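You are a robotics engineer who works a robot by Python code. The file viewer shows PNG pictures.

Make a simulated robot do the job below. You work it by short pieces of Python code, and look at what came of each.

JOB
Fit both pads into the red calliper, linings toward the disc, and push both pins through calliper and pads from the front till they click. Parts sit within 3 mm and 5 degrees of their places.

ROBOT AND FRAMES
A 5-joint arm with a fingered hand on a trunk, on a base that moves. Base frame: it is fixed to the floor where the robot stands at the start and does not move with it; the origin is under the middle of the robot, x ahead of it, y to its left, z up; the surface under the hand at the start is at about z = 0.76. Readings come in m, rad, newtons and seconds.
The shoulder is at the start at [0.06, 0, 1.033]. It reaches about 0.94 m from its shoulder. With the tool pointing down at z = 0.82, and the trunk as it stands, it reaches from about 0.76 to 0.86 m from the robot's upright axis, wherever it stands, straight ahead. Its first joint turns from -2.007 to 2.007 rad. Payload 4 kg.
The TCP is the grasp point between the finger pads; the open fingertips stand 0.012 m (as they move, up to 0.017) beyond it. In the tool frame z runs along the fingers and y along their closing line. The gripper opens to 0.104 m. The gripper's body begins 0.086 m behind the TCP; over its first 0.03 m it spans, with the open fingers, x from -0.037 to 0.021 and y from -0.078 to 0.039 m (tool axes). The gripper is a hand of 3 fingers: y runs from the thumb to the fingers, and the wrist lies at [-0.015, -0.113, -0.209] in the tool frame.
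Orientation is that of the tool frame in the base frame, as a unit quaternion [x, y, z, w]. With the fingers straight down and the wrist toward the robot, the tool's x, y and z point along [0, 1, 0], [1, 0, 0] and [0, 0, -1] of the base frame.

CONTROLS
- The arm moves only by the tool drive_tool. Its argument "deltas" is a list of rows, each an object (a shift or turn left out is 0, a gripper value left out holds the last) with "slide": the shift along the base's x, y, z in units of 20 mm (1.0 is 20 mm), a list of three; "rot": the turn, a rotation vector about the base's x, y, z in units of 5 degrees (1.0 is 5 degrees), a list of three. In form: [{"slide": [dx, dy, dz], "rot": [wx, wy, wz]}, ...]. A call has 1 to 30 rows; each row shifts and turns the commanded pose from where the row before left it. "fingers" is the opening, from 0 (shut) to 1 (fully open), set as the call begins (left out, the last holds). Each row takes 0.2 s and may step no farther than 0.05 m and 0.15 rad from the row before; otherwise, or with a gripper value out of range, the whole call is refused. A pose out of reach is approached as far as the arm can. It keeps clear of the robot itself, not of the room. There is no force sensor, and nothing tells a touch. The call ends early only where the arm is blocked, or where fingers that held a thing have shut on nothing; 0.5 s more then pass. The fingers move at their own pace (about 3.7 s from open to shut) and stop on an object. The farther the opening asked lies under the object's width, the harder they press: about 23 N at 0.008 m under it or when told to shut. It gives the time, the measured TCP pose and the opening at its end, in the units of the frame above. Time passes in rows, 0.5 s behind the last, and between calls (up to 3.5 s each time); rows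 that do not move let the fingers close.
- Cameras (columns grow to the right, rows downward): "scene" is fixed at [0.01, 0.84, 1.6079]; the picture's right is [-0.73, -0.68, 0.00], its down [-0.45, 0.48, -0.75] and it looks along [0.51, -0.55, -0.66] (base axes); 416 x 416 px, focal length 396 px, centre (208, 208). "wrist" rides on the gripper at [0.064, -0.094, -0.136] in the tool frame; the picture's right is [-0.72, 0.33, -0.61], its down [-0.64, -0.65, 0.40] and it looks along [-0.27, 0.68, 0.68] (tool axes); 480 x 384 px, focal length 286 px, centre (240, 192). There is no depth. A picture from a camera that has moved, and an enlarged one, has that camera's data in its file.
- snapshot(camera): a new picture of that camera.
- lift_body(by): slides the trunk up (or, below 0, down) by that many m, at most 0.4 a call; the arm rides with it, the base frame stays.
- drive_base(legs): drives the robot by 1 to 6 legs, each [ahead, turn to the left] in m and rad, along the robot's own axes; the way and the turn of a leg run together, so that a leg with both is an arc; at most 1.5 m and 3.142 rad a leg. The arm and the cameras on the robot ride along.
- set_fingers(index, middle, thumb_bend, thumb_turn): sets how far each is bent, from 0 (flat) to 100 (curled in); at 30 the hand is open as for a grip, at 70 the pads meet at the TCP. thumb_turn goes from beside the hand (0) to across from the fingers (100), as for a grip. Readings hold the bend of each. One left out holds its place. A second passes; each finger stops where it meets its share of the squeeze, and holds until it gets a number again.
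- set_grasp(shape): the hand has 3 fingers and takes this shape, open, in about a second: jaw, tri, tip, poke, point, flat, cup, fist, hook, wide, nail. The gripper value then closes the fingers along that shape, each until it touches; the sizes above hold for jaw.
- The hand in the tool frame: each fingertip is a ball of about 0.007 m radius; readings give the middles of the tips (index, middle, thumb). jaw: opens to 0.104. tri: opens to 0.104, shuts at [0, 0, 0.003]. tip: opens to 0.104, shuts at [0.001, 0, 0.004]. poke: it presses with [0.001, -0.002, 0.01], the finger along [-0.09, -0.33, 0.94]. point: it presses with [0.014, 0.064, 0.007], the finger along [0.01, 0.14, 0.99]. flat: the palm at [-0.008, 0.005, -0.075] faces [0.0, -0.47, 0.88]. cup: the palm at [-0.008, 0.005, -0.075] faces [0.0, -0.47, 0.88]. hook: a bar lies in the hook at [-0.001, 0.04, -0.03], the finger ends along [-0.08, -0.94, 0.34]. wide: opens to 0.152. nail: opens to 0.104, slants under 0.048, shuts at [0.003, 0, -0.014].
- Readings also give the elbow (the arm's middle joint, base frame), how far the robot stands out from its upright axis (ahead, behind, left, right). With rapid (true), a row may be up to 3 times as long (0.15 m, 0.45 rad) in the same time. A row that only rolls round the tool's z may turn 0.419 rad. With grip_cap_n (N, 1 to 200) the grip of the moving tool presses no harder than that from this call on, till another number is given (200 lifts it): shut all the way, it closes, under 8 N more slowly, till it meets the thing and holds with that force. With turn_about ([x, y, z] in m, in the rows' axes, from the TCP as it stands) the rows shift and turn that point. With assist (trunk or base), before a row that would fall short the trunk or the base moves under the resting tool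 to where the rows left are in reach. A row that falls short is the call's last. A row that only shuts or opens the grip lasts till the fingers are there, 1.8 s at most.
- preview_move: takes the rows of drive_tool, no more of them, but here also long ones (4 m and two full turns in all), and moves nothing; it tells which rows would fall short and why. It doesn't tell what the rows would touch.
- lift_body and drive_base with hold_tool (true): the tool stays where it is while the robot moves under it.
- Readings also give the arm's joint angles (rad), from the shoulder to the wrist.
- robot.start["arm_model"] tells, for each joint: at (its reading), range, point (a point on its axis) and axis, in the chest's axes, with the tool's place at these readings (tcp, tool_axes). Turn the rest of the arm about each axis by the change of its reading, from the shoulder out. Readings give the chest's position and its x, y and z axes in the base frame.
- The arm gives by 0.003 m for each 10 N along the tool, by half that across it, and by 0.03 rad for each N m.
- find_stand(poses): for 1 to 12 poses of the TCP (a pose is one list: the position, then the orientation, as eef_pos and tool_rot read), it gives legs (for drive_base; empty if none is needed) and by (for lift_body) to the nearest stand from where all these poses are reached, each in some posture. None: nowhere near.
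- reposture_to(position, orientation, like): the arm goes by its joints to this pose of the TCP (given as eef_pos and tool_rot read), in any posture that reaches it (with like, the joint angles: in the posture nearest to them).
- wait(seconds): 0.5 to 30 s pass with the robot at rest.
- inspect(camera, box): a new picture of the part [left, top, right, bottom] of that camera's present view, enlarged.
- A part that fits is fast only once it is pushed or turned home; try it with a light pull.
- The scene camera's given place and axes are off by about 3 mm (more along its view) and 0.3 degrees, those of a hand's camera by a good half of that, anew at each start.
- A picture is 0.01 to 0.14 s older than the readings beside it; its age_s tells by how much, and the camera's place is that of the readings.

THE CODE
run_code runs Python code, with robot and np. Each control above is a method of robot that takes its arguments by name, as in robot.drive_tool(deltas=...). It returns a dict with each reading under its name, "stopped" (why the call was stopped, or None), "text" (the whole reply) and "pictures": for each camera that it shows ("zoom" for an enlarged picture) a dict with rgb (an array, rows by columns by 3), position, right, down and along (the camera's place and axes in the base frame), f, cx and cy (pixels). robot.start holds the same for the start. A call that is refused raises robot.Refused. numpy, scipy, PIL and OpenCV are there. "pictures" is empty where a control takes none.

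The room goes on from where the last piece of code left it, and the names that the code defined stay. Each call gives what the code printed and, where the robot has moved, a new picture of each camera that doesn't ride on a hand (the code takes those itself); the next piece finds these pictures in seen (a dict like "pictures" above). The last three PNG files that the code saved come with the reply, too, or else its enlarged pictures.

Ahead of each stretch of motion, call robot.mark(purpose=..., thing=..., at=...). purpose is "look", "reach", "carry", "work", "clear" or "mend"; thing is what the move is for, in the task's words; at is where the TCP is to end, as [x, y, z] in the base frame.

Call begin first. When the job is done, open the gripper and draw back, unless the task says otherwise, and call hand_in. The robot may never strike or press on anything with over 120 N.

Request:
begin()

```text
The code runs in /workdir/runs/start0.
time: 0.0
eef_pos: [0.6839, 0.0084, 1.2038]
tool_rot: [0.709, 0.706, -0.003, 0.002]
opening: 0.1035
shape: jaw
bend: [30.0, 30.0, 30.0, 97.0]
fingertips: [[0.0065, 0.058, 0.0026], [-0.011, 0.0582, 0.0037], [-0.0002, -0.0592, 0.0022]]
joint angles: [0.012, 0.386, 0.0, 1.066, 0.0, 1.044, -0.009]
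elbow: [0.2227, -0.0017, 1.3334]
trunk travel left (down, up): [-0.546, 0.444]
robot x, y, heading: [0.0006, -0.0027, 0.001]
stands out: [0.76, 0.286, 0.326, 0.326]
chest position: [-0.0017, 0.0, 1.0333]
chest axes: [[1.0, 0.0, 0.0], [0.0, 1.0, -0.0001], [0.0, 0.0001, 1.0]]
at 0 s; pictures: scene
```

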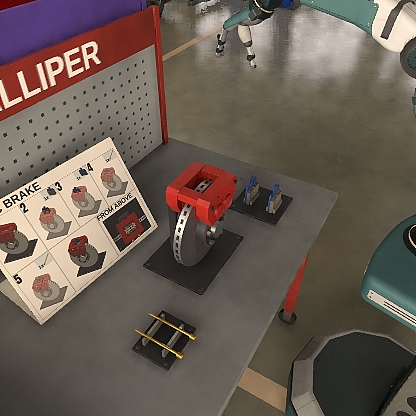

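```python
from PIL import Image
print(robot.start.keys())
print(robot.start["arm_model"])
def save(p,name,scale=1):
    im=Image.fromarray(p['rgb'])
    if scale!=1: im=im.resize((int(im.width*scale),int(im.height*scale)),Image.LANCZOS)
    im.save(name)
def info(p): return {k:(np.round(v,4).tolist() if k!='rgb' else v.shape) for k,v in p.items() if not isinstance(v,str)}
r=robot.inspect(camera="scene",box=[0,130,170,330]); print(r['text']); z1=r['pictures']['zoom']; print(info(z1)); save(z1,'a.png',2)
r=robot.inspect(camera="scene",box=[150,150,260,300]); z2=r['pictures']['zoom']; save(z2,'b.png',2)
r=robot.inspect(camera="scene",box=[228,160,298,230]); z3=r['pictures']['zoom']; save(z3,'c.png',2)
```

```text
dict_keys(['stopped', 'text', 'time', 'eef_pos', 'tool_rot', 'opening', 'shape', 'bend', 'fingertips', 'joint angles', 'elbow', 'trunk travel left (down, up)', 'robot x, y, heading', 'stands out', 'chest position', 'chest axes', 'pictures', 'arm_model'])
{'at': [0.01169, 0.38589, 0.0, 1.06605, 0.0, 1.04406, -0.0096], 'range': [[-1.95477, 1.95477], [-0.31416, 2.70526], [0.0, 0.0], [0.03491, 2.56563], [0.0, 0.0], [-2.00713, 2.00713], [-3.00197, 3.00197]], 'point': [[0.06, -0.0001, -0.0999], [0.06, -0.0001, 0.0001], [0.0983, -0.0005, 0.0944], [0.2223, -0.002, 0.3004], [0.3305, -0.0033, 0.351], [0.57, -0.0061, 0.3796], [0.6121, -0.0065, 0.3237]], 'axis': [[0.0, 0.0001, -1.0], [0.0116, 0.9999, 0.0001], [0.0, 0.0, 0.0], [0.0116, 0.9999, 0.0001], [0.0, 0.0, 0.0], [0.0116, 0.9999, 0.0001], [0.6018, -0.0069, -0.7986]], 'slides': [False, False, False, False, False, False, False], 'tcp': [0.6835, 0.0074, 0.1703], 'tool_axes': [[0.004, 1.0, -0.0057], [1.0, -0.004, 0.0], [-0.0001, -0.0057, -1.0]]}
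2.08 times; it has an f, cx and cy of its own
{'position': [0.01, 0.84, 1.6079], 'right': [-0.7302, -0.6832, 0.0], 'down': [-0.4495, 0.4804, -0.7531], 'along': [0.5145, -0.5499, -0.6579], 'f': 823.9, 'cx': 432.6, 'cy': 162.2, 'age_s': 0.097, 'rgb': (416, 416, 3)}
at 0 s; pictures: a.png, b.png, c.png
```

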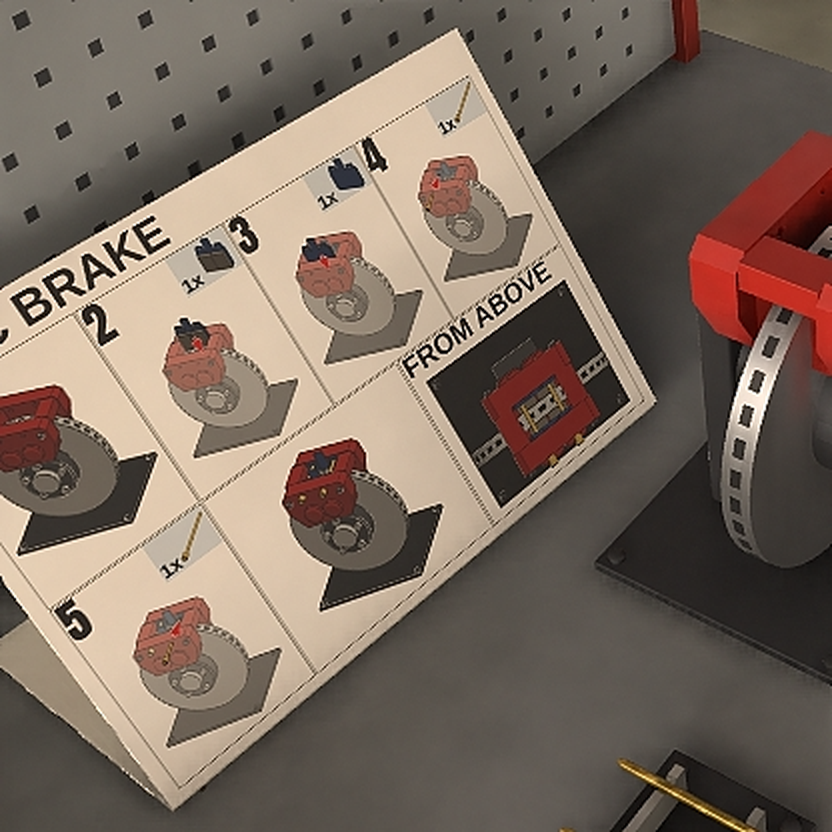

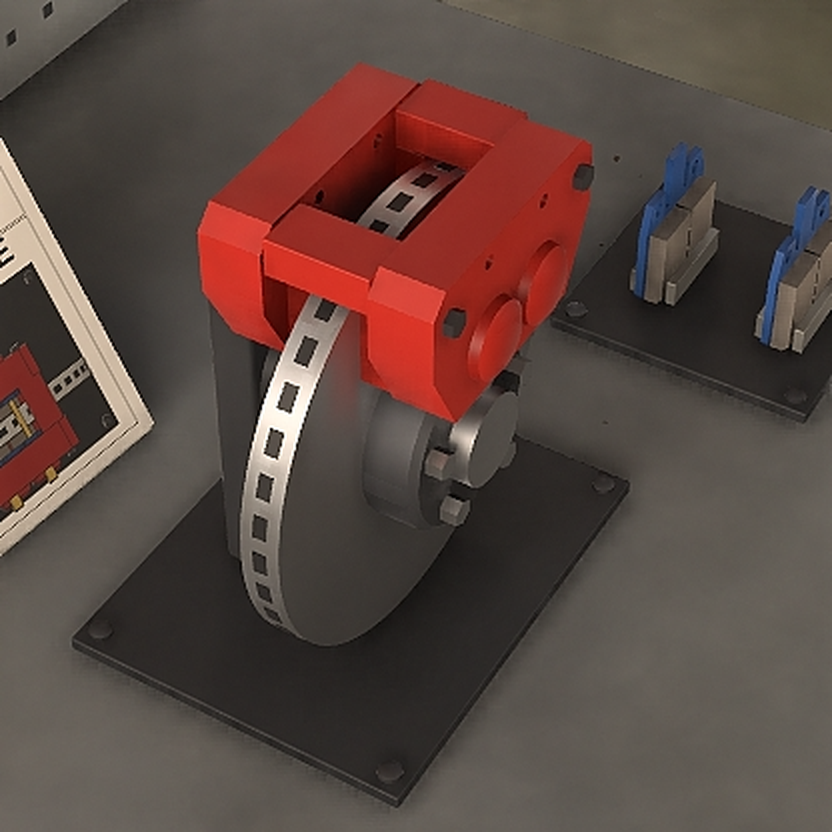

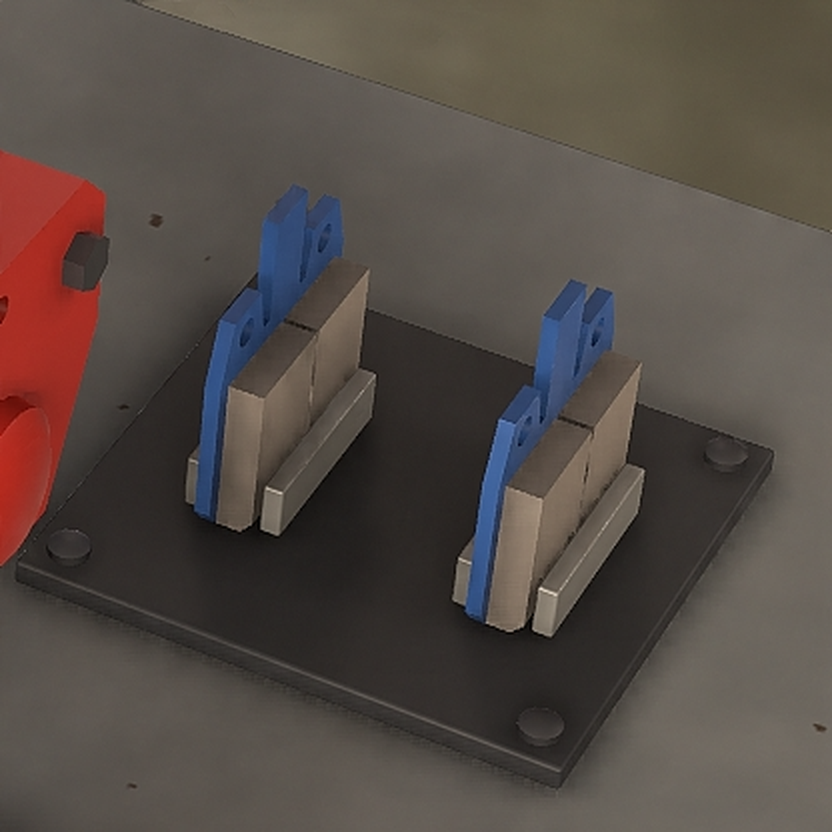

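```python
r=robot.inspect(camera="scene",box=[125,295,205,375]); z4=r['pictures']['zoom']; save(z4,'a.png',2)
r=robot.inspect(camera="scene",box=[165,155,240,230]); z5=r['pictures']['zoom']; save(z5,'b.png',2)
r=robot.snapshot(camera="wrist"); w0=r['pictures']['wrist']; save(w0,'c.png',2); print(info(w0)); print(r['text'])
```

```text
{'position': [0.5902, 0.0729, 1.3386], 'right': [0.3237, -0.7172, 0.6172], 'down': [-0.6554, -0.6404, -0.4005], 'along': [0.6825, -0.2749, -0.6773], 'f': 286.1, 'cx': 240.0, 'cy': 192.0, 'age_s': 0.115, 'rgb': (384, 480, 3)}
taken
at 0 s; pictures: a.png, b.png, c.png
```

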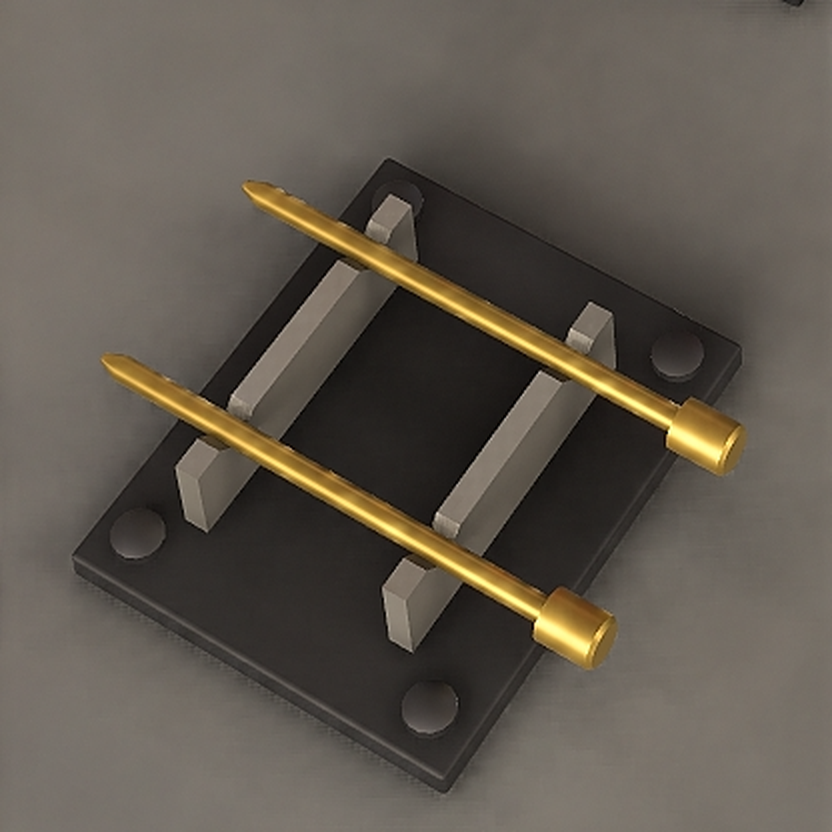

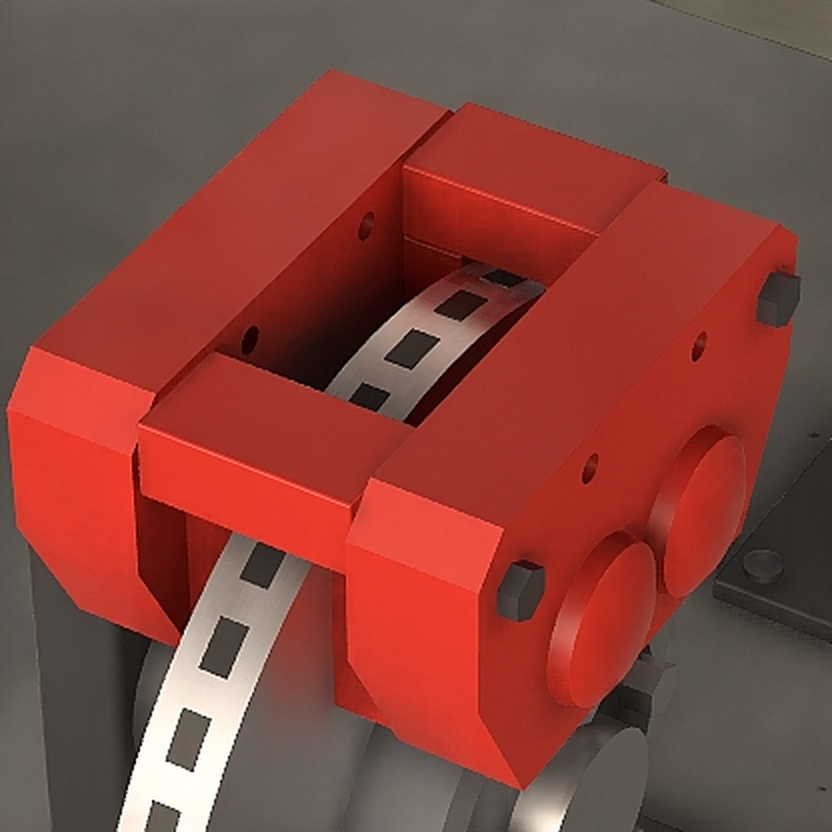

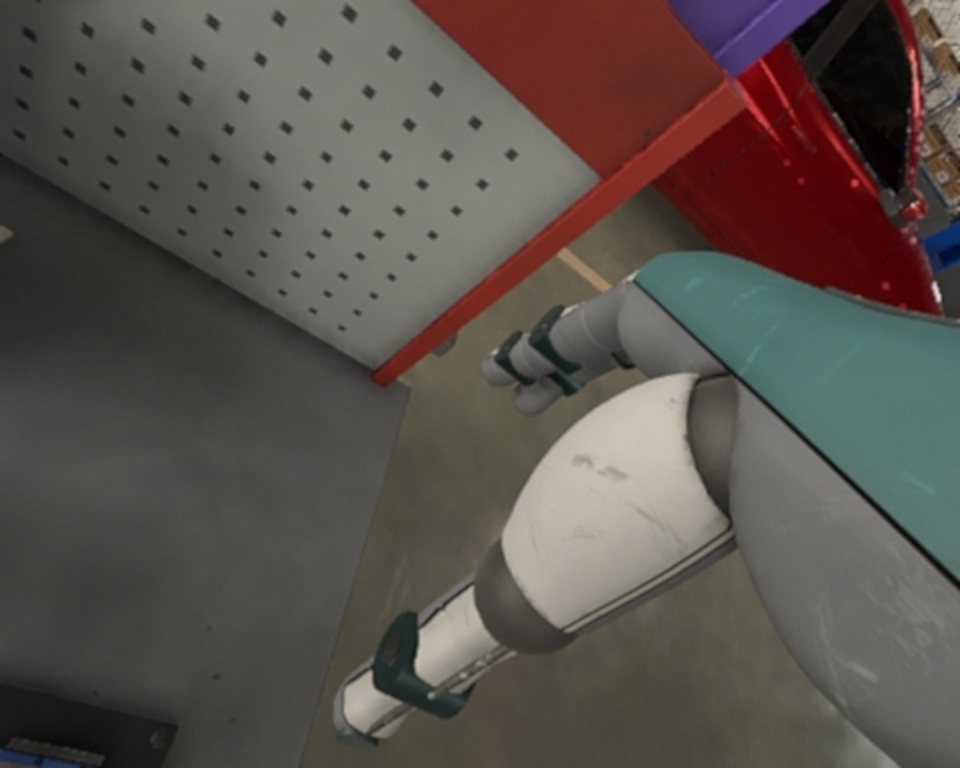

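```python
r=robot.inspect(camera="scene",box=[20,170,100,250]); save(r['pictures']['zoom'],'a.png',2)
r=robot.inspect(camera="scene",box=[90,190,160,260]); save(r['pictures']['zoom'],'b.png',2)
r=robot.inspect(camera="scene",box=[20,225,110,315]); save(r['pictures']['zoom'],'c.png',2)
```

```text
at 0 s; pictures: a.png, b.png, c.png
```

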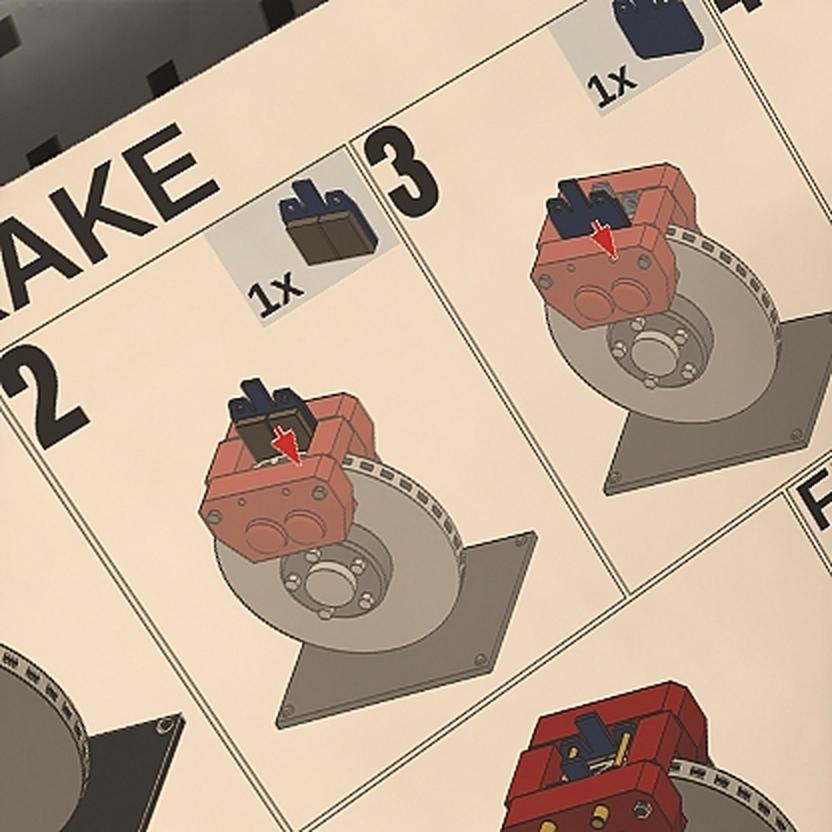

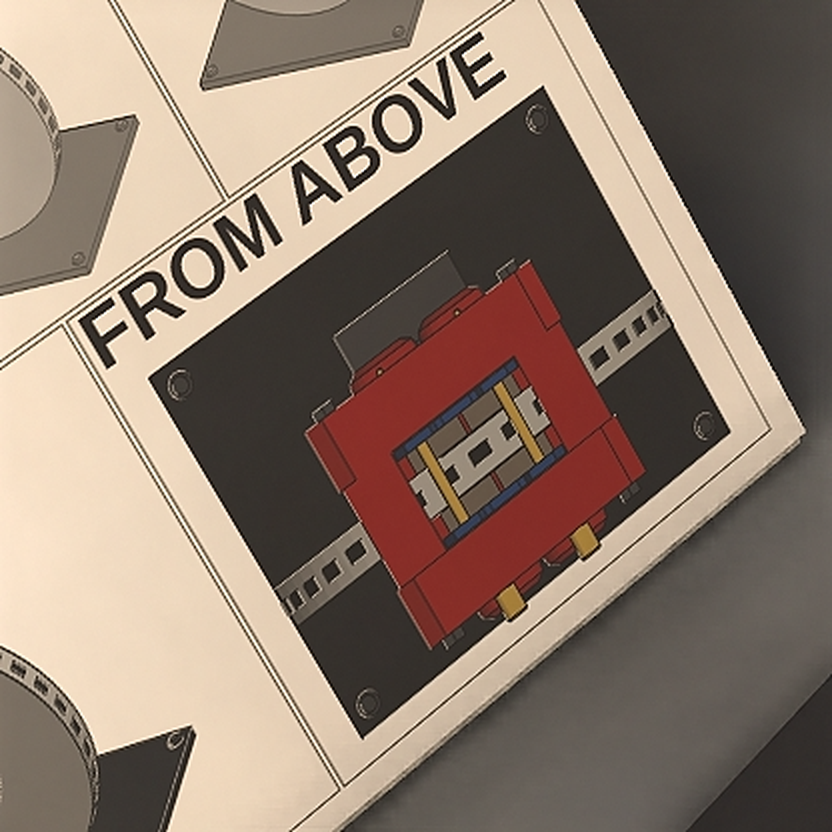

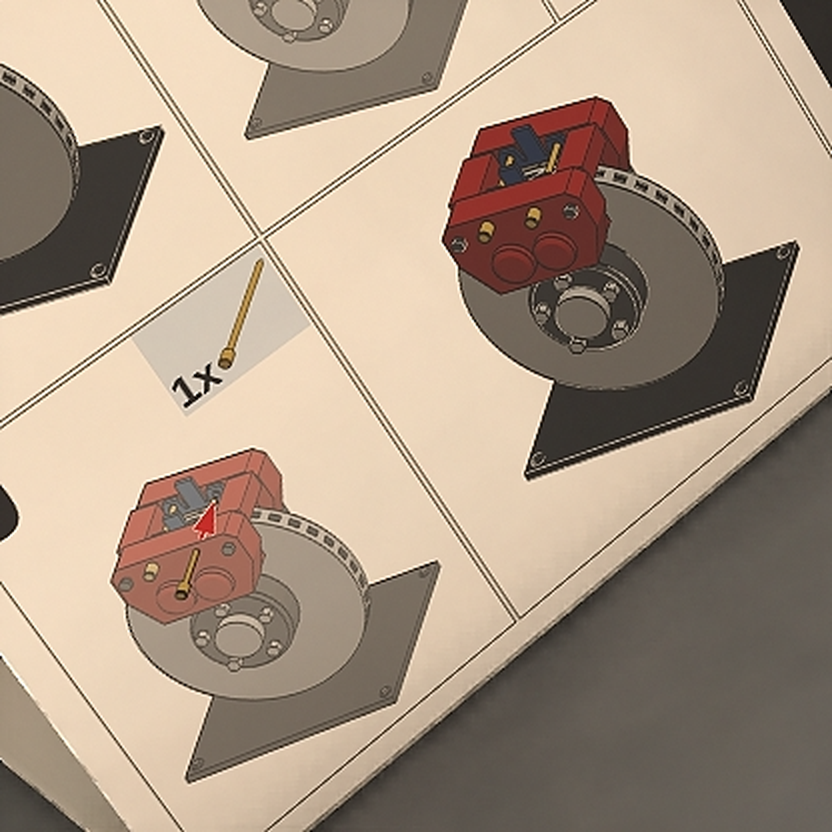

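```python
from scipy.spatial.transform import Rotation as Rot
from scipy.optimize import least_squares
import cv2
np.set_printoptions(precision=4,suppress=True,linewidth=160)
def ray(p,u,v,s=1):
    u=u/s;v=v/s
    d=np.array(p['along'])+np.array(p['right'])*(u-p['cx'])/p['f']+np.array(p['down'])*(v-p['cy'])/p['f']
    return np.array(p['position'],float),d/np.linalg.norm(d)
def onz(p,u,v,z,s=2):
    o,d=ray(p,u,v,s); return o+d*(z-o[2])/d[2]
def proj(p,X,s=1):
    d=np.asarray(X,float)-np.array(p['position'])
    a=d@np.array(p['along'])
    return s*np.stack([p['cx']+p['f']*(d@np.array(p['right']))/a,p['cy']+p['f']*(d@np.array(p['down']))/a],-1)
def tri(rays):
    A=np.zeros((3,3));b=np.zeros(3)
    for o,d in rays:
        M=np.eye(3)-np.outer(d,d);A+=M;b+=M@o
    X=np.linalg.solve(A,b)
    return X,[float(np.linalg.norm(np.cross(X-o,d))) for o,d in rays]
for z in (z1,z2,z3,z4,z5): print(z['f'],z['cx'],z['cy'])
for nm,p,pts in [('cal',z2,[(72,641),(398,797),(629,482)]),('padst',z3,[(16,566),(560,770),(773,451)]),('pins',z4,[(73,557),(446,778),(741,346),(388,158)])]:
    P=np.array([onz(p,u,v,0.766) for u,v in pts]); print(nm);print(P)
    for i in range(len(P)-1):
        d=P[i+1]-P[i]; print('  len',np.linalg.norm(d),'ang',np.degrees(np.arctan2(d[1],d[0])))
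r=robot.inspect(camera="wrist",box=[0,300,105,384]); wz=r['pictures']['zoom']; save(wz,'a.png',2); print(info(wz))
r=robot.inspect(camera="scene",box=[200,0,290,90]); hz=r['pictures']['zoom']; save(hz,'b.png',2)
s0=robot.start['pictures']['scene']; save(s0,'c.png',2)
```

```text
823.9 432.6 162.2
1098.5 216.3 160.9
2354.0 -118.9 285.3
2059.7 431.6 -452.4
2197.1 238.5 294.0
cal
[[0.6344 0.4363 0.766 ]
 [0.4498 0.3936 0.766 ]
 [0.5019 0.1598 0.766 ]]
  len 0.18942457011472094 ang -166.97511444441216
  len 0.23954499888174155 ang -77.4474741586995
padst
[[ 0.6193  0.0877  0.766 ]
 [ 0.4637  0.0524  0.766 ]
 [ 0.4965 -0.0942  0.766 ]]
  len 0.15953921753146963 ang -167.1961697729236
  len 0.1501945458153669 ang -77.36874304069532
pins
[[0.4605 0.614  0.766 ]
 [0.363  0.592  0.766 ]
 [0.3895 0.4756 0.766 ]
 [0.4869 0.497  0.766 ]]
  len 0.0999818500736294 ang -167.28292632148603
  len 0.11938700022122722 ang -77.14981474436712
  len 0.09973019292585877 ang 12.43799336433775
{'position': [0.5902, 0.0729, 1.3386], 'right': [0.3237, -0.7172, 0.6172], 'down': [-0.6554, -0.6404, -0.4005], 'along': [0.6825, -0.2749, -0.6773], 'f': 1307.7, 'cx': 1097.1, 'cy': -493.7, 'age_s': 0.115, 'rgb': (384, 480, 3)}
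at 0 s; pictures: a.png, b.png, c.png
```

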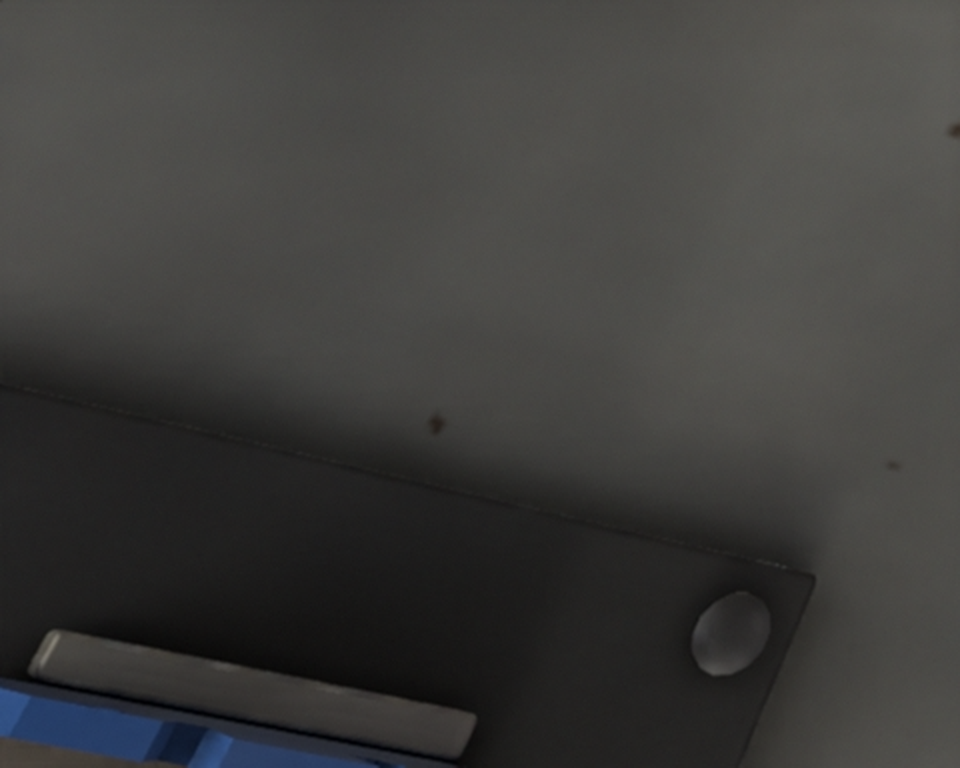

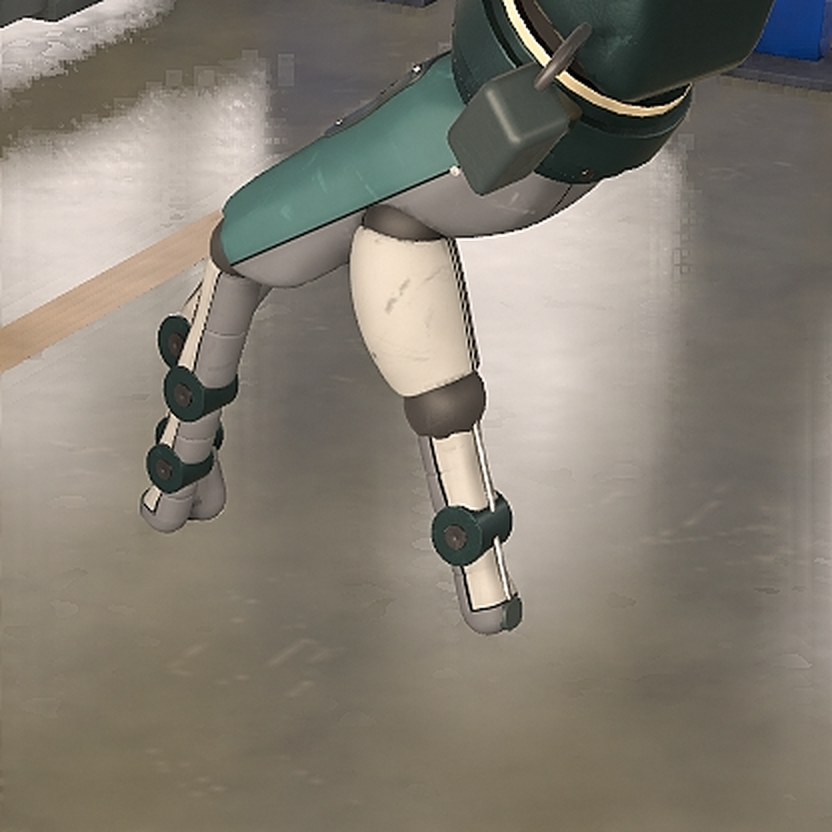

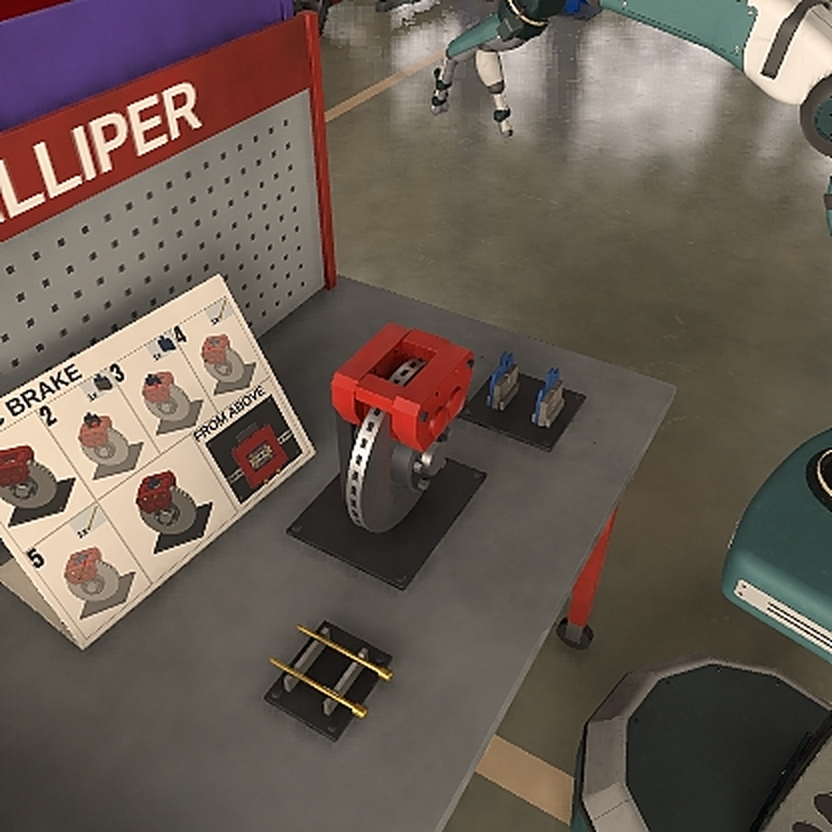

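```python
TH=np.radians(12.75)
def Rz(a): return Rot.from_rotvec([0,0,a]).as_matrix()
RW=Rz(TH)
toW=lambda X: np.asarray(X)@RW
toB=lambda X: np.asarray(X)@RW.T
# stain triangulation for table height
print(tri([ray(z3,123,407,2),ray(wz,436,424,2)]), tri([ray(z3,156,220,2),ray(wz,957,130,2)]), tri([ray(z3,207,259,2),ray(wz,893,465,2)]))
print('stand corner', toW(onz(wz,817,574,0.766)))
for nm,p,pts in [('cal',z2,[(72,641),(398,797),(629,482)]),('padst',z3,[(16,566),(560,770),(773,451)]),('pins',z4,[(73,557),(446,778),(741,346),(388,158)])]:
    print(nm, toW(np.array([onz(p,u,v,0.766) for u,v in pts])))
print('table edge',toW(onz(s0,676,386,0.76)),toW(onz(s0,437,830,0.76)),toW(onz(s0,330,288,0.76)))
print('card foot',toW(onz(s0,84,648,0.76)),toW(onz(s0,316,453,0.76)))
vc=np.mean(toW(np.array([onz(z2,398,797,0.766),onz(z2,629,482,0.766)]))[:,1]); print('vc',vc)
def sym(p,a,b,vc):
    f=lambda x: np.r_[proj(p,toB([x[0],vc+x[1],x[2]]),2)-a,proj(p,toB([x[0],vc-x[1],x[2]]),2)-b]
    s=least_squares(f,[0.6,0.03,0.9]); return s.x,s.fun
for nm,a,b in [('front holes',(590,468),(699,346)),('rear holes',(250,340),(366,226)),('back top',(32,345),(332,69)),('front top',(503,527),(780,223)),('front inner',(372,477),(651,180)),('rear inner',(157,393),(451,110)),('bridge inner',(217,351),(403,163)),('bridge outer',(139,425),(467,102))]:
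    print(nm,*sym(z5,np.array(a),np.array(b),vc))
```

```text
(array([0.6405, 0.0136, 0.7657]), [0.0020515557017925473, 0.0020515557017925226]) (array([ 0.6982, -0.0397,  0.7766]), [0.017561651202003845, 0.017561651202003935]) (array([ 0.6664, -0.0557,  0.7663]), [0.0019014978094572328, 0.0019014978094571478])
stand corner [ 0.6176 -0.1972  0.766 ]
cal [[0.715  0.2855 0.766 ]
 [0.5256 0.2846 0.766 ]
 [0.5247 0.0451 0.766 ]]
padst [[ 0.6234 -0.0511  0.766 ]
 [ 0.4638 -0.0513  0.766 ]
 [ 0.4635 -0.2014  0.766 ]]
pins [[0.5847 0.4972 0.766 ]
 [0.4847 0.4973 0.766 ]
 [0.4849 0.3779 0.766 ]
 [0.5846 0.3773 0.766 ]]
table edge [ 0.3431 -0.3108  0.76  ] [0.3434 0.5215 0.76  ] [ 1.0298 -0.2689  0.76  ]
card foot [0.8175 0.5546 0.76  ] [0.7749 0.1325 0.76  ]
vc 0.16482821431980182
front holes [0.5352 0.0242 1.0179] [ 0.1806  0.1604 -0.1867 -0.1658]
rear holes [0.6201 0.0242 1.0186] [ 0.0858  0.0871 -0.0886 -0.0899]
back top [0.6516 0.0605 1.029 ] [ 0.8471  0.9091 -0.9181 -0.9853]
front top [0.535  0.0607 1.0282] [ 1.1651  1.0448 -1.2678 -1.1369]
front inner [0.5669 0.0603 1.0281] [-0.3976 -0.3756  0.432   0.4081]
rear inner [0.6196 0.0605 1.0288] [ 0.9364  0.9596 -1.0159 -1.041 ]
bridge inner [0.6189 0.0393 1.0266] [-1.4335 -1.4641  1.5111  1.5434]
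bridge outer [0.6195 0.0683 1.026 ] [-0.4522 -0.4619  0.4957  0.5063]
at 0 s; pictures: none, as the robot has not moved
```

```python
vp=-0.1263
for nm,a,b in [('A holes',(246,333),(324,238)),('A tab front',(277,226),(308,189)),('A tab back',(263,222),(293,185)),('A ear outer front',(237,325),(339,199)),('A ear outer back',(219,320),(323,195)),('A lining front',(263,394),(369,268)),('A lining back',(229,385),(340,257)),
 ('A rail top front',(282,491),(376,374)),('A rail top back',(264,486),(360,369)),
 ('B holes',(526,431),(597,333)),('B tab front',(559,321),(586,284)),('B tab back',(544,316),(571,280)),('B lining front',(541,497),(641,364)),('B lining back',(506,486),(611,352)),('B rail top front',(557,593),(645,471))]:
    print(nm,*sym(z3,np.array(a),np.array(b),vp))
# pins
vk=0.4374
for nm,a,b in [('tip',(103,361),(244,187)),('head end centre',(601,645),(733,451)),('neck',(541,605),(675,417)),('rail top outer front',(402,595),(612,311)),('rail top outer back',(383,585),(592,301)),('rail2 top outer front',(193,473),(411,203))]:
    print(nm,*sym(z4,np.array(a),np.array(b),vk))
# disc: vent centres
def onu(p,u_,v_,uu,s=2):
    o,d=ray(p,u_,v_,s); o=toW(o);d=toW(d); return o+d*(uu-o[0])/d[0]
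def onv(p,u_,v_,vv,s=2):
    o,d=ray(p,u_,v_,s); o=toW(o);d=toW(d); return o+d*(vv-o[1])/d[1]
for q in [(461,305),(412,349),(224,647),(188,740)]: print(onu(z5,*q,0.5935))
r=robot.inspect(camera="scene",box=[238,172,274,208]); z6=r['pictures']['zoom']; save(z6,'a.png',2)
r=robot.inspect(camera="scene",box=[180,163,225,208]); z7=r['pictures']['zoom']; save(z7,'b.png',2)
r=robot.inspect(camera="scene",box=[112,208,148,246]); save(r['pictures']['zoom'],'c.png',2)
```

```text
A holes [0.5833 0.0243 0.828 ] [ 0.0432  0.0354 -0.0443 -0.0363]
A tab front [0.5834 0.0096 0.8541] [ 0.0356  0.0297 -0.0359 -0.03  ]
A tab back [0.5876 0.0094 0.8538] [-0.3079 -0.2585  0.311   0.261 ]
A ear outer front [0.583  0.0321 0.8363] [-0.5264 -0.4336  0.544   0.4481]
A ear outer back [0.588  0.0322 0.8358] [ 0.1006  0.0834 -0.104  -0.0862]
A lining front [0.573  0.0326 0.8166] [ 1.4848  1.1906 -1.5348 -1.2308]
A lining back [0.5824 0.0335 0.8164] [ 2.0872  1.6951 -2.1594 -1.7537]
A rail top front [0.5663 0.0297 0.7837] [ 0.9073  0.706  -0.9347 -0.7273]
A rail top back [0.5714 0.03   0.7834] [ 1.3249  1.038  -1.3653 -1.0696]
B holes [0.5026 0.0238 0.8273] [-0.1395 -0.1017  0.1431  0.1043]
B tab front [0.5028 0.009  0.8537] [-0.1353 -0.1003  0.1366  0.1013]
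B tab back [0.507  0.0089 0.8535] [ 0.0473  0.0353 -0.0477 -0.0356]
B lining front [0.4926 0.0327 0.8151] [ 1.7031  1.2136 -1.7622 -1.2557]
B lining back [0.5019 0.0335 0.8152] [ 2.625   1.8976 -2.718  -1.9648]
B rail top front [0.4857 0.0296 0.7826] [ 1.1747  0.8133 -1.2109 -0.8384]
tip [0.5997 0.0263 0.7858] [-0.2199 -0.1791  0.2281  0.1858]
head end centre [0.4663 0.0264 0.7852] [ 0.5015  0.3374 -0.5212 -0.3507]
neck [0.4814 0.0261 0.7871] [ 1.4549  1.0031 -1.5111 -1.0419]
rail top outer front [0.5072 0.0403 0.7895] [ 1.9556  1.404  -2.0722 -1.4877]
rail top outer back [0.5124 0.0403 0.7892] [ 1.1394  0.8242 -1.2072 -0.8732]
rail2 top outer front [0.5626 0.0402 0.7903] [ 2.4583  1.9109 -2.6014 -2.0222]
[0.5935 0.1437 1.0085]
[0.5935 0.165  1.0104]
[0.5935 0.2432 0.9828]
[0.5935 0.2584 0.9679]
at 0 s; pictures: a.png, b.png, c.png
```

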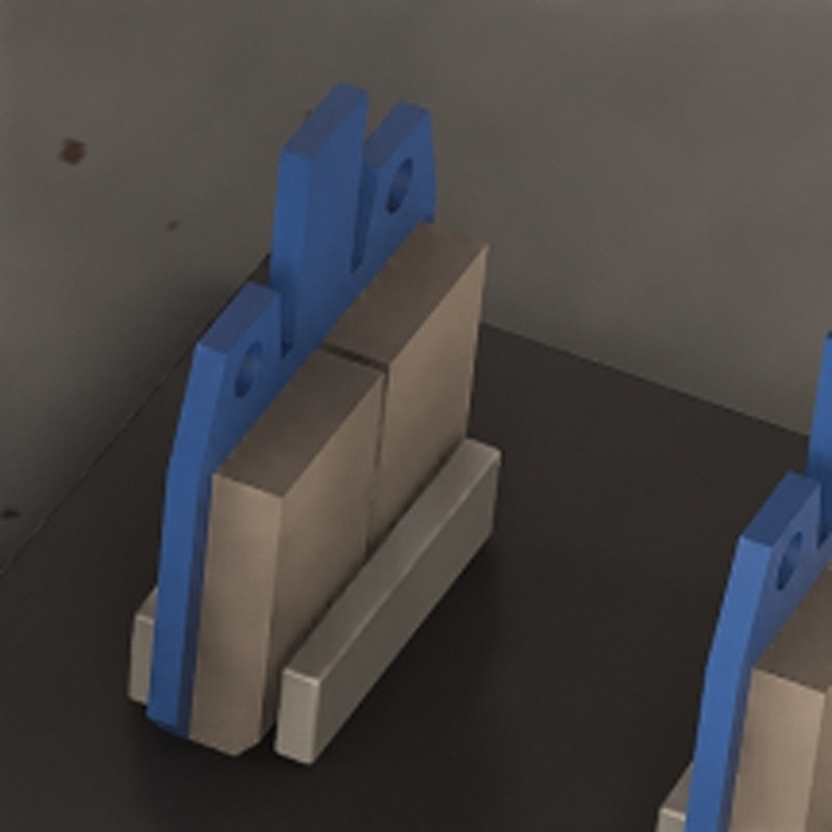

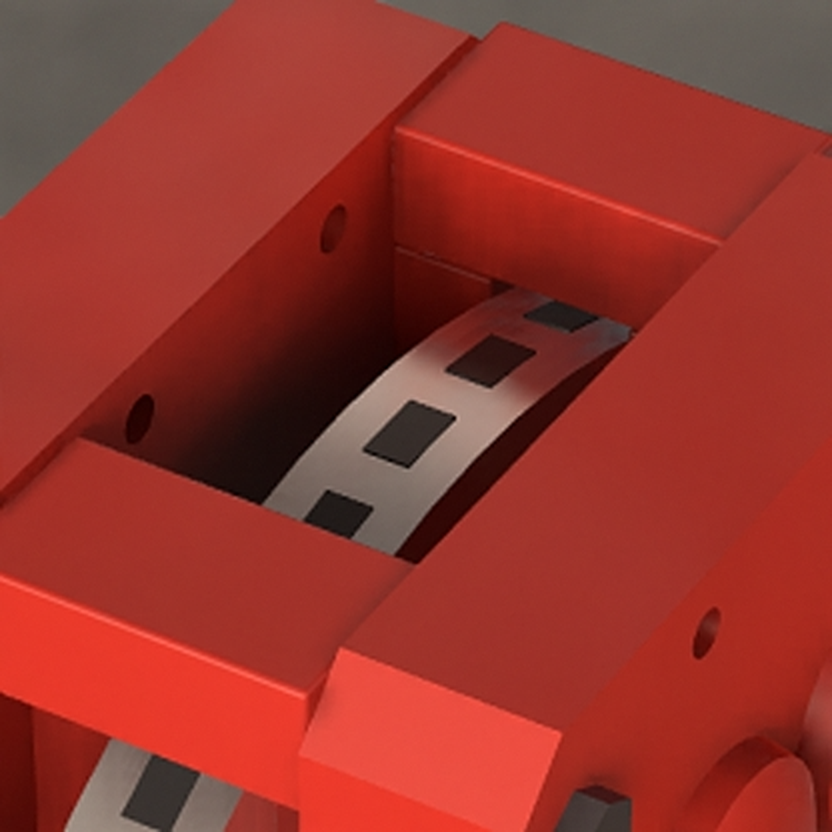

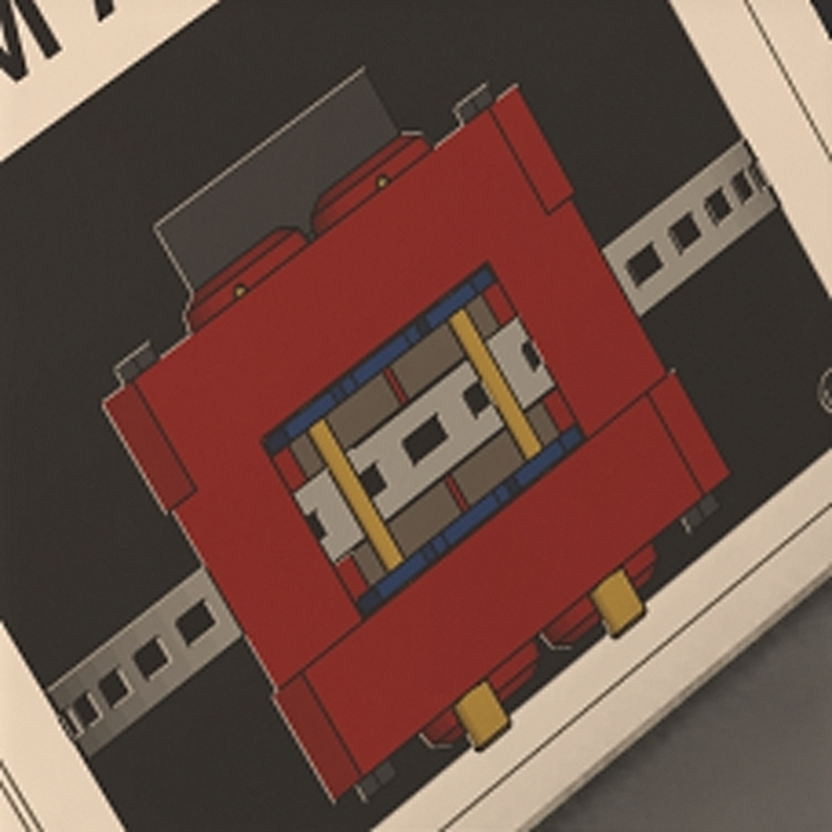

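```python
AM=robot.start['arm_model']
for k in ['eef_pos','tool_rot','joint angles','chest position','chest axes','robot x, y, heading','fingertips','opening']: print(k,robot.start[k])
print(w0['position'],w0['right'])
Q0=np.array(AM['at']); PT=np.array(AM['point']); AX=np.array(AM['axis'],float)
JI=[0,1,3,5,6]
for j in JI: AX[j]/=np.linalg.norm(AX[j])
RT0=Rot.from_matrix(np.array(AM['tool_axes']).T).as_matrix(); PT0=np.array(AM['tcp'])
def fk(q5,cp=np.zeros(3),cR=np.eye(3)):
    R=np.eye(3);t=np.zeros(3)
    for j,q in zip(JI,q5):
        Rj=Rot.from_rotvec(AX[j]*(q-Q0[j])).as_matrix()
        t=t+R@(PT[j]-Rj@PT[j]); R=R@Rj
    return cp+cR@(R@PT0+t), cR@R@RT0
def chest(r): return np.array(r['chest position']),Rot.from_matrix(np.array(r['chest axes']).T).as_matrix()
def q5(r): return np.array(r['joint angles'])[JI]
def pose(r): return np.array(r['eef_pos']),Rot.from_quat(r['tool_rot']).as_matrix()
print(fk(q5(robot.start),*chest(robot.start)),pose(robot.start))
AT=RT0.T@AX[6]; print('roll axis in tool',AT,'wrist in tool',RT0.T@(PT[5]-PT0))
def ik(p,R,cp,cR,q0,wr=0.1):
    f=lambda q:(lambda a:np.r_[a[0]-p,wr*Rot.from_matrix(a[1]@R.T).as_rotvec()])(fk(q,cp,cR))
    s=least_squares(f,q0); return s.x,np.linalg.norm(s.fun[:3]),np.degrees(np.linalg.norm(s.fun[3:])/wr)
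# robot body in picture
for q in [(724,580),(740,515),(790,450),(830,432)]: print('chest',onz(s0,*q,0.87))
for q in [(573,790),(585,700),(640,668),(725,658),(800,692)]: print('base',onz(s0,*q,0.28))
print('leg foot',toW(onz(s0,575,633,0.01)))
rows=[{'slide':[-0.1/0.02,0,-0.35/0.02]}]
print(robot.preview_move(deltas=rows)['text'])
print(robot.preview_move(deltas=[{'slide':[0,1,0]}]*8)['text'])
print(robot.preview_move(deltas=[{'rot':[0,0,0.2]}]*12)['text'])
```

```text
eef_pos [0.6839, 0.0084, 1.2038]
tool_rot [0.709, 0.706, -0.003, 0.002]
joint angles [0.012, 0.386, 0.0, 1.066, 0.0, 1.044, -0.009]
chest position [-0.0017, 0.0, 1.0333]
chest axes [[1.0, 0.0, 0.0], [0.0, 1.0, -0.0001], [0.0, 0.0001, 1.0]]
robot x, y, heading [0.0006, -0.0027, 0.001]
fingertips [[0.0065, 0.058, 0.0026], [-0.011, 0.0582, 0.0037], [-0.0002, -0.0592, 0.0022]]
opening 0.1035
[0.5902 0.0729 1.3386] [ 0.3237 -0.7172  0.6172]
(array([0.6818, 0.0072, 1.2036]), array([[ 0.0048,  1.    , -0.0001],
       [ 1.    , -0.0048, -0.0054],
       [-0.0054, -0.    , -1.    ]])) (array([0.6839, 0.0084, 1.2038]), array([[ 0.0042,  1.    , -0.0014],
       [ 1.    , -0.0042, -0.0071],
       [-0.0071, -0.0014, -1.    ]]))
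roll axis in tool [0.0001 0.6019 0.7986] wrist in tool [-0.0151 -0.1135 -0.2092]
chest [0.1347 0.1907 0.87  ]
chest [0.1667 0.0852 0.87  ]
chest [ 0.1709 -0.0707  0.87  ]
chest [ 0.1457 -0.1436  0.87  ]
base [0.2165 0.2392 0.28  ]
base [0.2928 0.0909 0.28  ]
base [ 0.2542 -0.0334  0.28  ]
base [ 0.1481 -0.1614  0.28  ]
base [ 0.0157 -0.1898  0.28  ]
leg foot [ 0.41   -0.2845  0.01  ]
every row is in reach
fingertips at the last pose, as now bent (base frame): [[0.642, 0.013, 0.85], [0.642, -0.004, 0.849], [0.525, 0.008, 0.851]]
would fall short: row 3, 5, 8 (row 3: the arm can't take that pose from this posture; short by 0.022 m and 0.035 rad; no clear posture reaches the last pose from here; with assist the robot looks for a place from which the rows are in reach)
fingertips at the last pose, as now bent (base frame): [[0.742, 0.173, 1.2], [0.742, 0.156, 1.199], [0.625, 0.168, 1.201]]
every row is in reach
fingertips at the last pose, as now bent (base frame): [[0.739, 0.025, 1.2], [0.744, 0.009, 1.199], [0.626, -0.005, 1.201]]
at 0 s; pictures: scene
```

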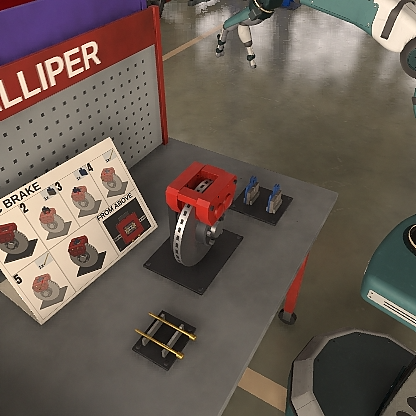

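```python
from PIL import ImageDraw
def overlay(p,name,s=2,circles=(),lines=(),pts=(),crop=None):
    im=Image.fromarray(p['rgb']).resize((int(p['rgb'].shape[1]*s),int(p['rgb'].shape[0]*s)),Image.LANCZOS); d=ImageDraw.Draw(im)
    for X,rad in circles:
        c=proj(p,X,s); rr=s*p['f']*rad/((np.array(X)-p['position'])@p['along']); d.ellipse([c[0]-rr,c[1]-rr,c[0]+rr,c[1]+rr],outline=(0,255,0))
    for L in lines:
        c=proj(p,np.array(L),s); d.line([tuple(x) for x in c],fill=(0,255,255))
    for X in pts:
        c=proj(p,X,s); d.line([c[0]-4,c[1],c[0]+4,c[1]],fill=(255,255,0)); d.line([c[0],c[1]-4,c[0],c[1]+4],fill=(255,255,0))
    if crop: im=im.crop(crop)
    im.save(name)
def tips(r):
    p,R=pose(r); return [p+R@np.array(t) for t in r['fingertips']]
overlay(hz,'a.png',circles=[(t,0.007) for t in tips(robot.start)])
overlay(w0,'b.png',circles=[(t,0.007) for t in tips(robot.start)])
def Rpad(phi,flip=False):
    # tool orientation (W frame): y along +-u, z down tilted by phi toward +v
    y=np.array([1.,0,0]); z=np.array([0,np.sin(phi),-np.cos(phi)]); R=np.c_[np.cross(y,z),y,z]
    return RW@(Rz(np.pi)@R if flip else R)
cp0=np.array([0,0,1.0333])
for hd in (-65,):
    for ph in (-5,-6,-7):
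        print(ph,ik(toB([0.5855,-0.124,0.85]),Rpad(np.radians(ph)),cp0,Rz(np.radians(hd)),[-1.2,0.7,1.5,0.3,0]))
```

```text
-5 (array([-1.2271,  0.5365,  1.9013,  0.0533, -0.1564]), np.float64(8.887470566451206e-05), np.float64(0.5098635940426043))
-6 (array([-1.2275,  0.536 ,  1.9029,  0.0499, -0.1661]), np.float64(5.1088481691044605e-05), np.float64(0.2922446416751984))
-7 (array([-1.2279,  0.5356,  1.9046,  0.0464, -0.1758]), np.float64(0.00019167759621650546), np.float64(1.0931291598151742))
at 0 s; pictures: a.png, b.png
```

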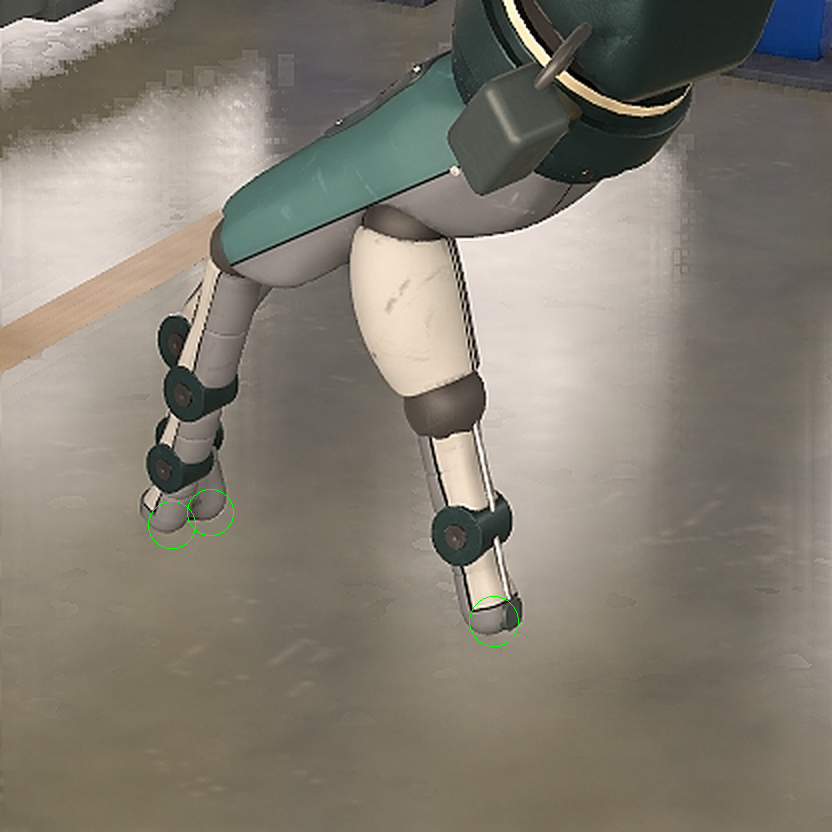

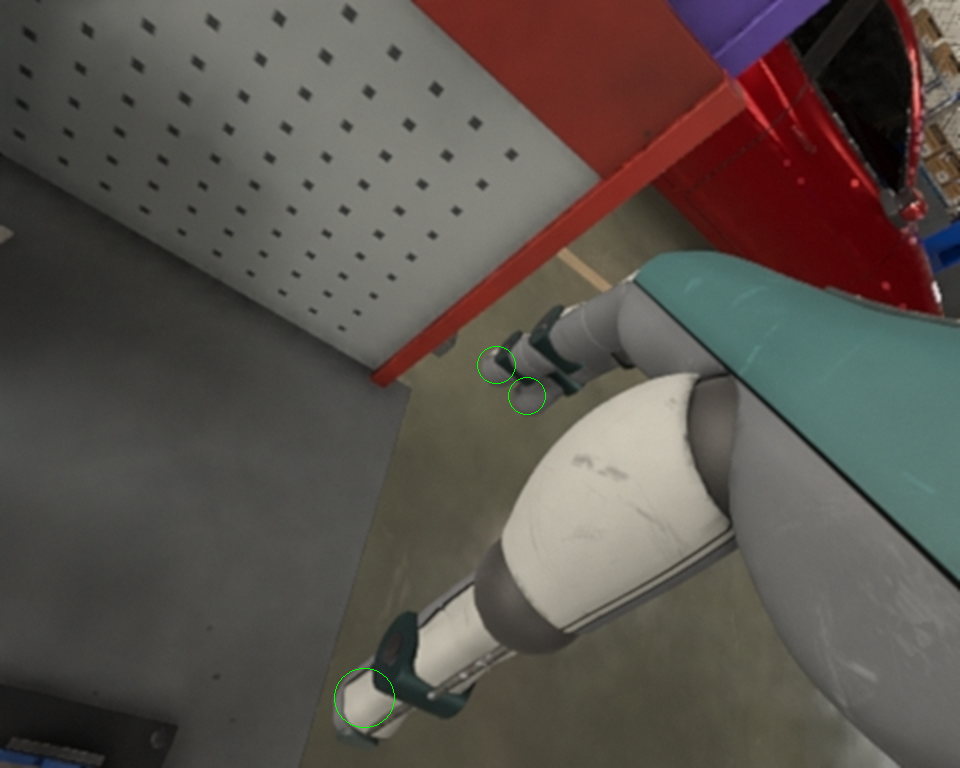

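```python
def show(r):
    p,R=pose(r); cp,cR=chest(r)
    print('stopped',r['stopped'],'t',r['time']); print(' pW',toW(p),'open',r['opening'],'bend',r['bend'],'q',q5(r)); print(' axesW x',toW(R[:,0]),'y',toW(R[:,1]),'z',toW(R[:,2]))
    print(' chestW',toW(cp),'head',np.degrees(np.arctan2(cR[1,0],cR[0,0])),'robot',r['robot x, y, heading'],'fk-diff',fk(q5(r),cp,cR)[0]-p); print(' tips',r['fingertips'])
robot.mark(purpose="reach",thing="rear pad",at=toB([0.5855,-0.124,0.851]).tolist())
r=robot.drive_base(legs=[[0,float(np.radians(-65))]],hold_tool=True); last=r
print(r['text']); show(r)
```

```text
time: 2.4
eef_pos: [0.6833, 0.0096, 1.2017]
tool_rot: [0.706, 0.708, 0.002, 0.001]
opening: 0.1035
shape: jaw
bend: [30.0, 30.0, 30.0, 97.0]
fingertips: [[0.0065, 0.058, 0.0026], [-0.011, 0.0582, 0.0037], [-0.0002, -0.0592, 0.0022]]
joint angles: [-0.171, 0.386, 0.0, 1.068, 0.0, 1.038, 0.002]
elbow: [0.2199, -0.0088, 1.3293]
trunk travel left (down, up): [-0.546, 0.444]
robot x, y, heading: [0.0016, -0.002, -0.169]
stands out: [0.751, 0.286, 0.326, 0.326]
chest position: [-0.0015, 0.0, 1.0333]
chest axes: [[0.9864, -0.1643, -0.0002], [0.1643, 0.9864, -0.0001], [0.0002, 0.0001, 1.0]]
cut short: leg 1
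stopped None t 2.4
 pW [ 0.6686 -0.1414  1.2017] open 0.1035 bend [30.0, 30.0, 30.0, 97.0] q [-0.171  0.386  1.068  1.038  0.002]
 axesW x [0.2179 0.976  0.0014] y [ 0.976  -0.2179  0.0042] z [ 0.0045  0.0004 -1.    ]
 chestW [-0.0015  0.0003  1.0333] head -9.45667104285484 robot [0.0016, -0.002, -0.169] fk-diff [-0.0012 -0.0006  0.0016]
 tips [[0.0065, 0.058, 0.0026], [-0.011, 0.0582, 0.0037], [-0.0002, -0.0592, 0.0022]]
at 2 s; pictures: scene
```

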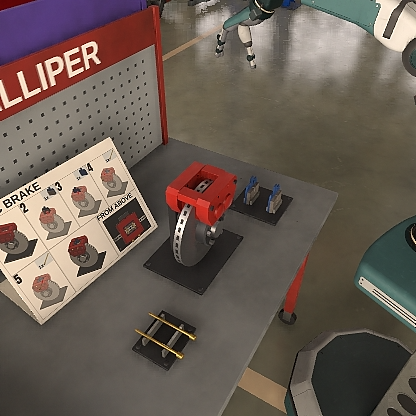

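```python
r=robot.drive_base(legs=[[0,float(np.radians(-55.5))]]); last=r
print(r['text'][-200:]); show(r)
```

```text
heading: [0.0006, -0.0004, -1.139]
stands out: [0.751, 0.286, 0.326, 0.326]
chest position: [-0.0014, 0.0, 1.0333]
chest axes: [[0.416, -0.9094, 0.0], [0.9094, 0.416, -0.0003], [0.0002, 0.0001, 1.0]]
stopped None t 5.3
 pW [ 0.2577 -0.6331  1.2018] open 0.1035 bend [30.0, 30.0, 30.0, 97.0] q [-0.171  0.387  1.068  1.038  0.002]
 axesW x [0.9299 0.3678 0.0026] y [ 0.3678 -0.9299  0.005 ] z [ 0.0043 -0.0037 -1.    ]
 chestW [-0.0014  0.0003  1.0333] head -65.41853630916304 robot [0.0006, -0.0004, -1.139] fk-diff [-0.0023 -0.001   0.001 ]
 tips [[0.0065, 0.058, 0.0026], [-0.011, 0.0582, 0.0037], [-0.0002, -0.0592, 0.0022]]
at 5 s; pictures: scene
```

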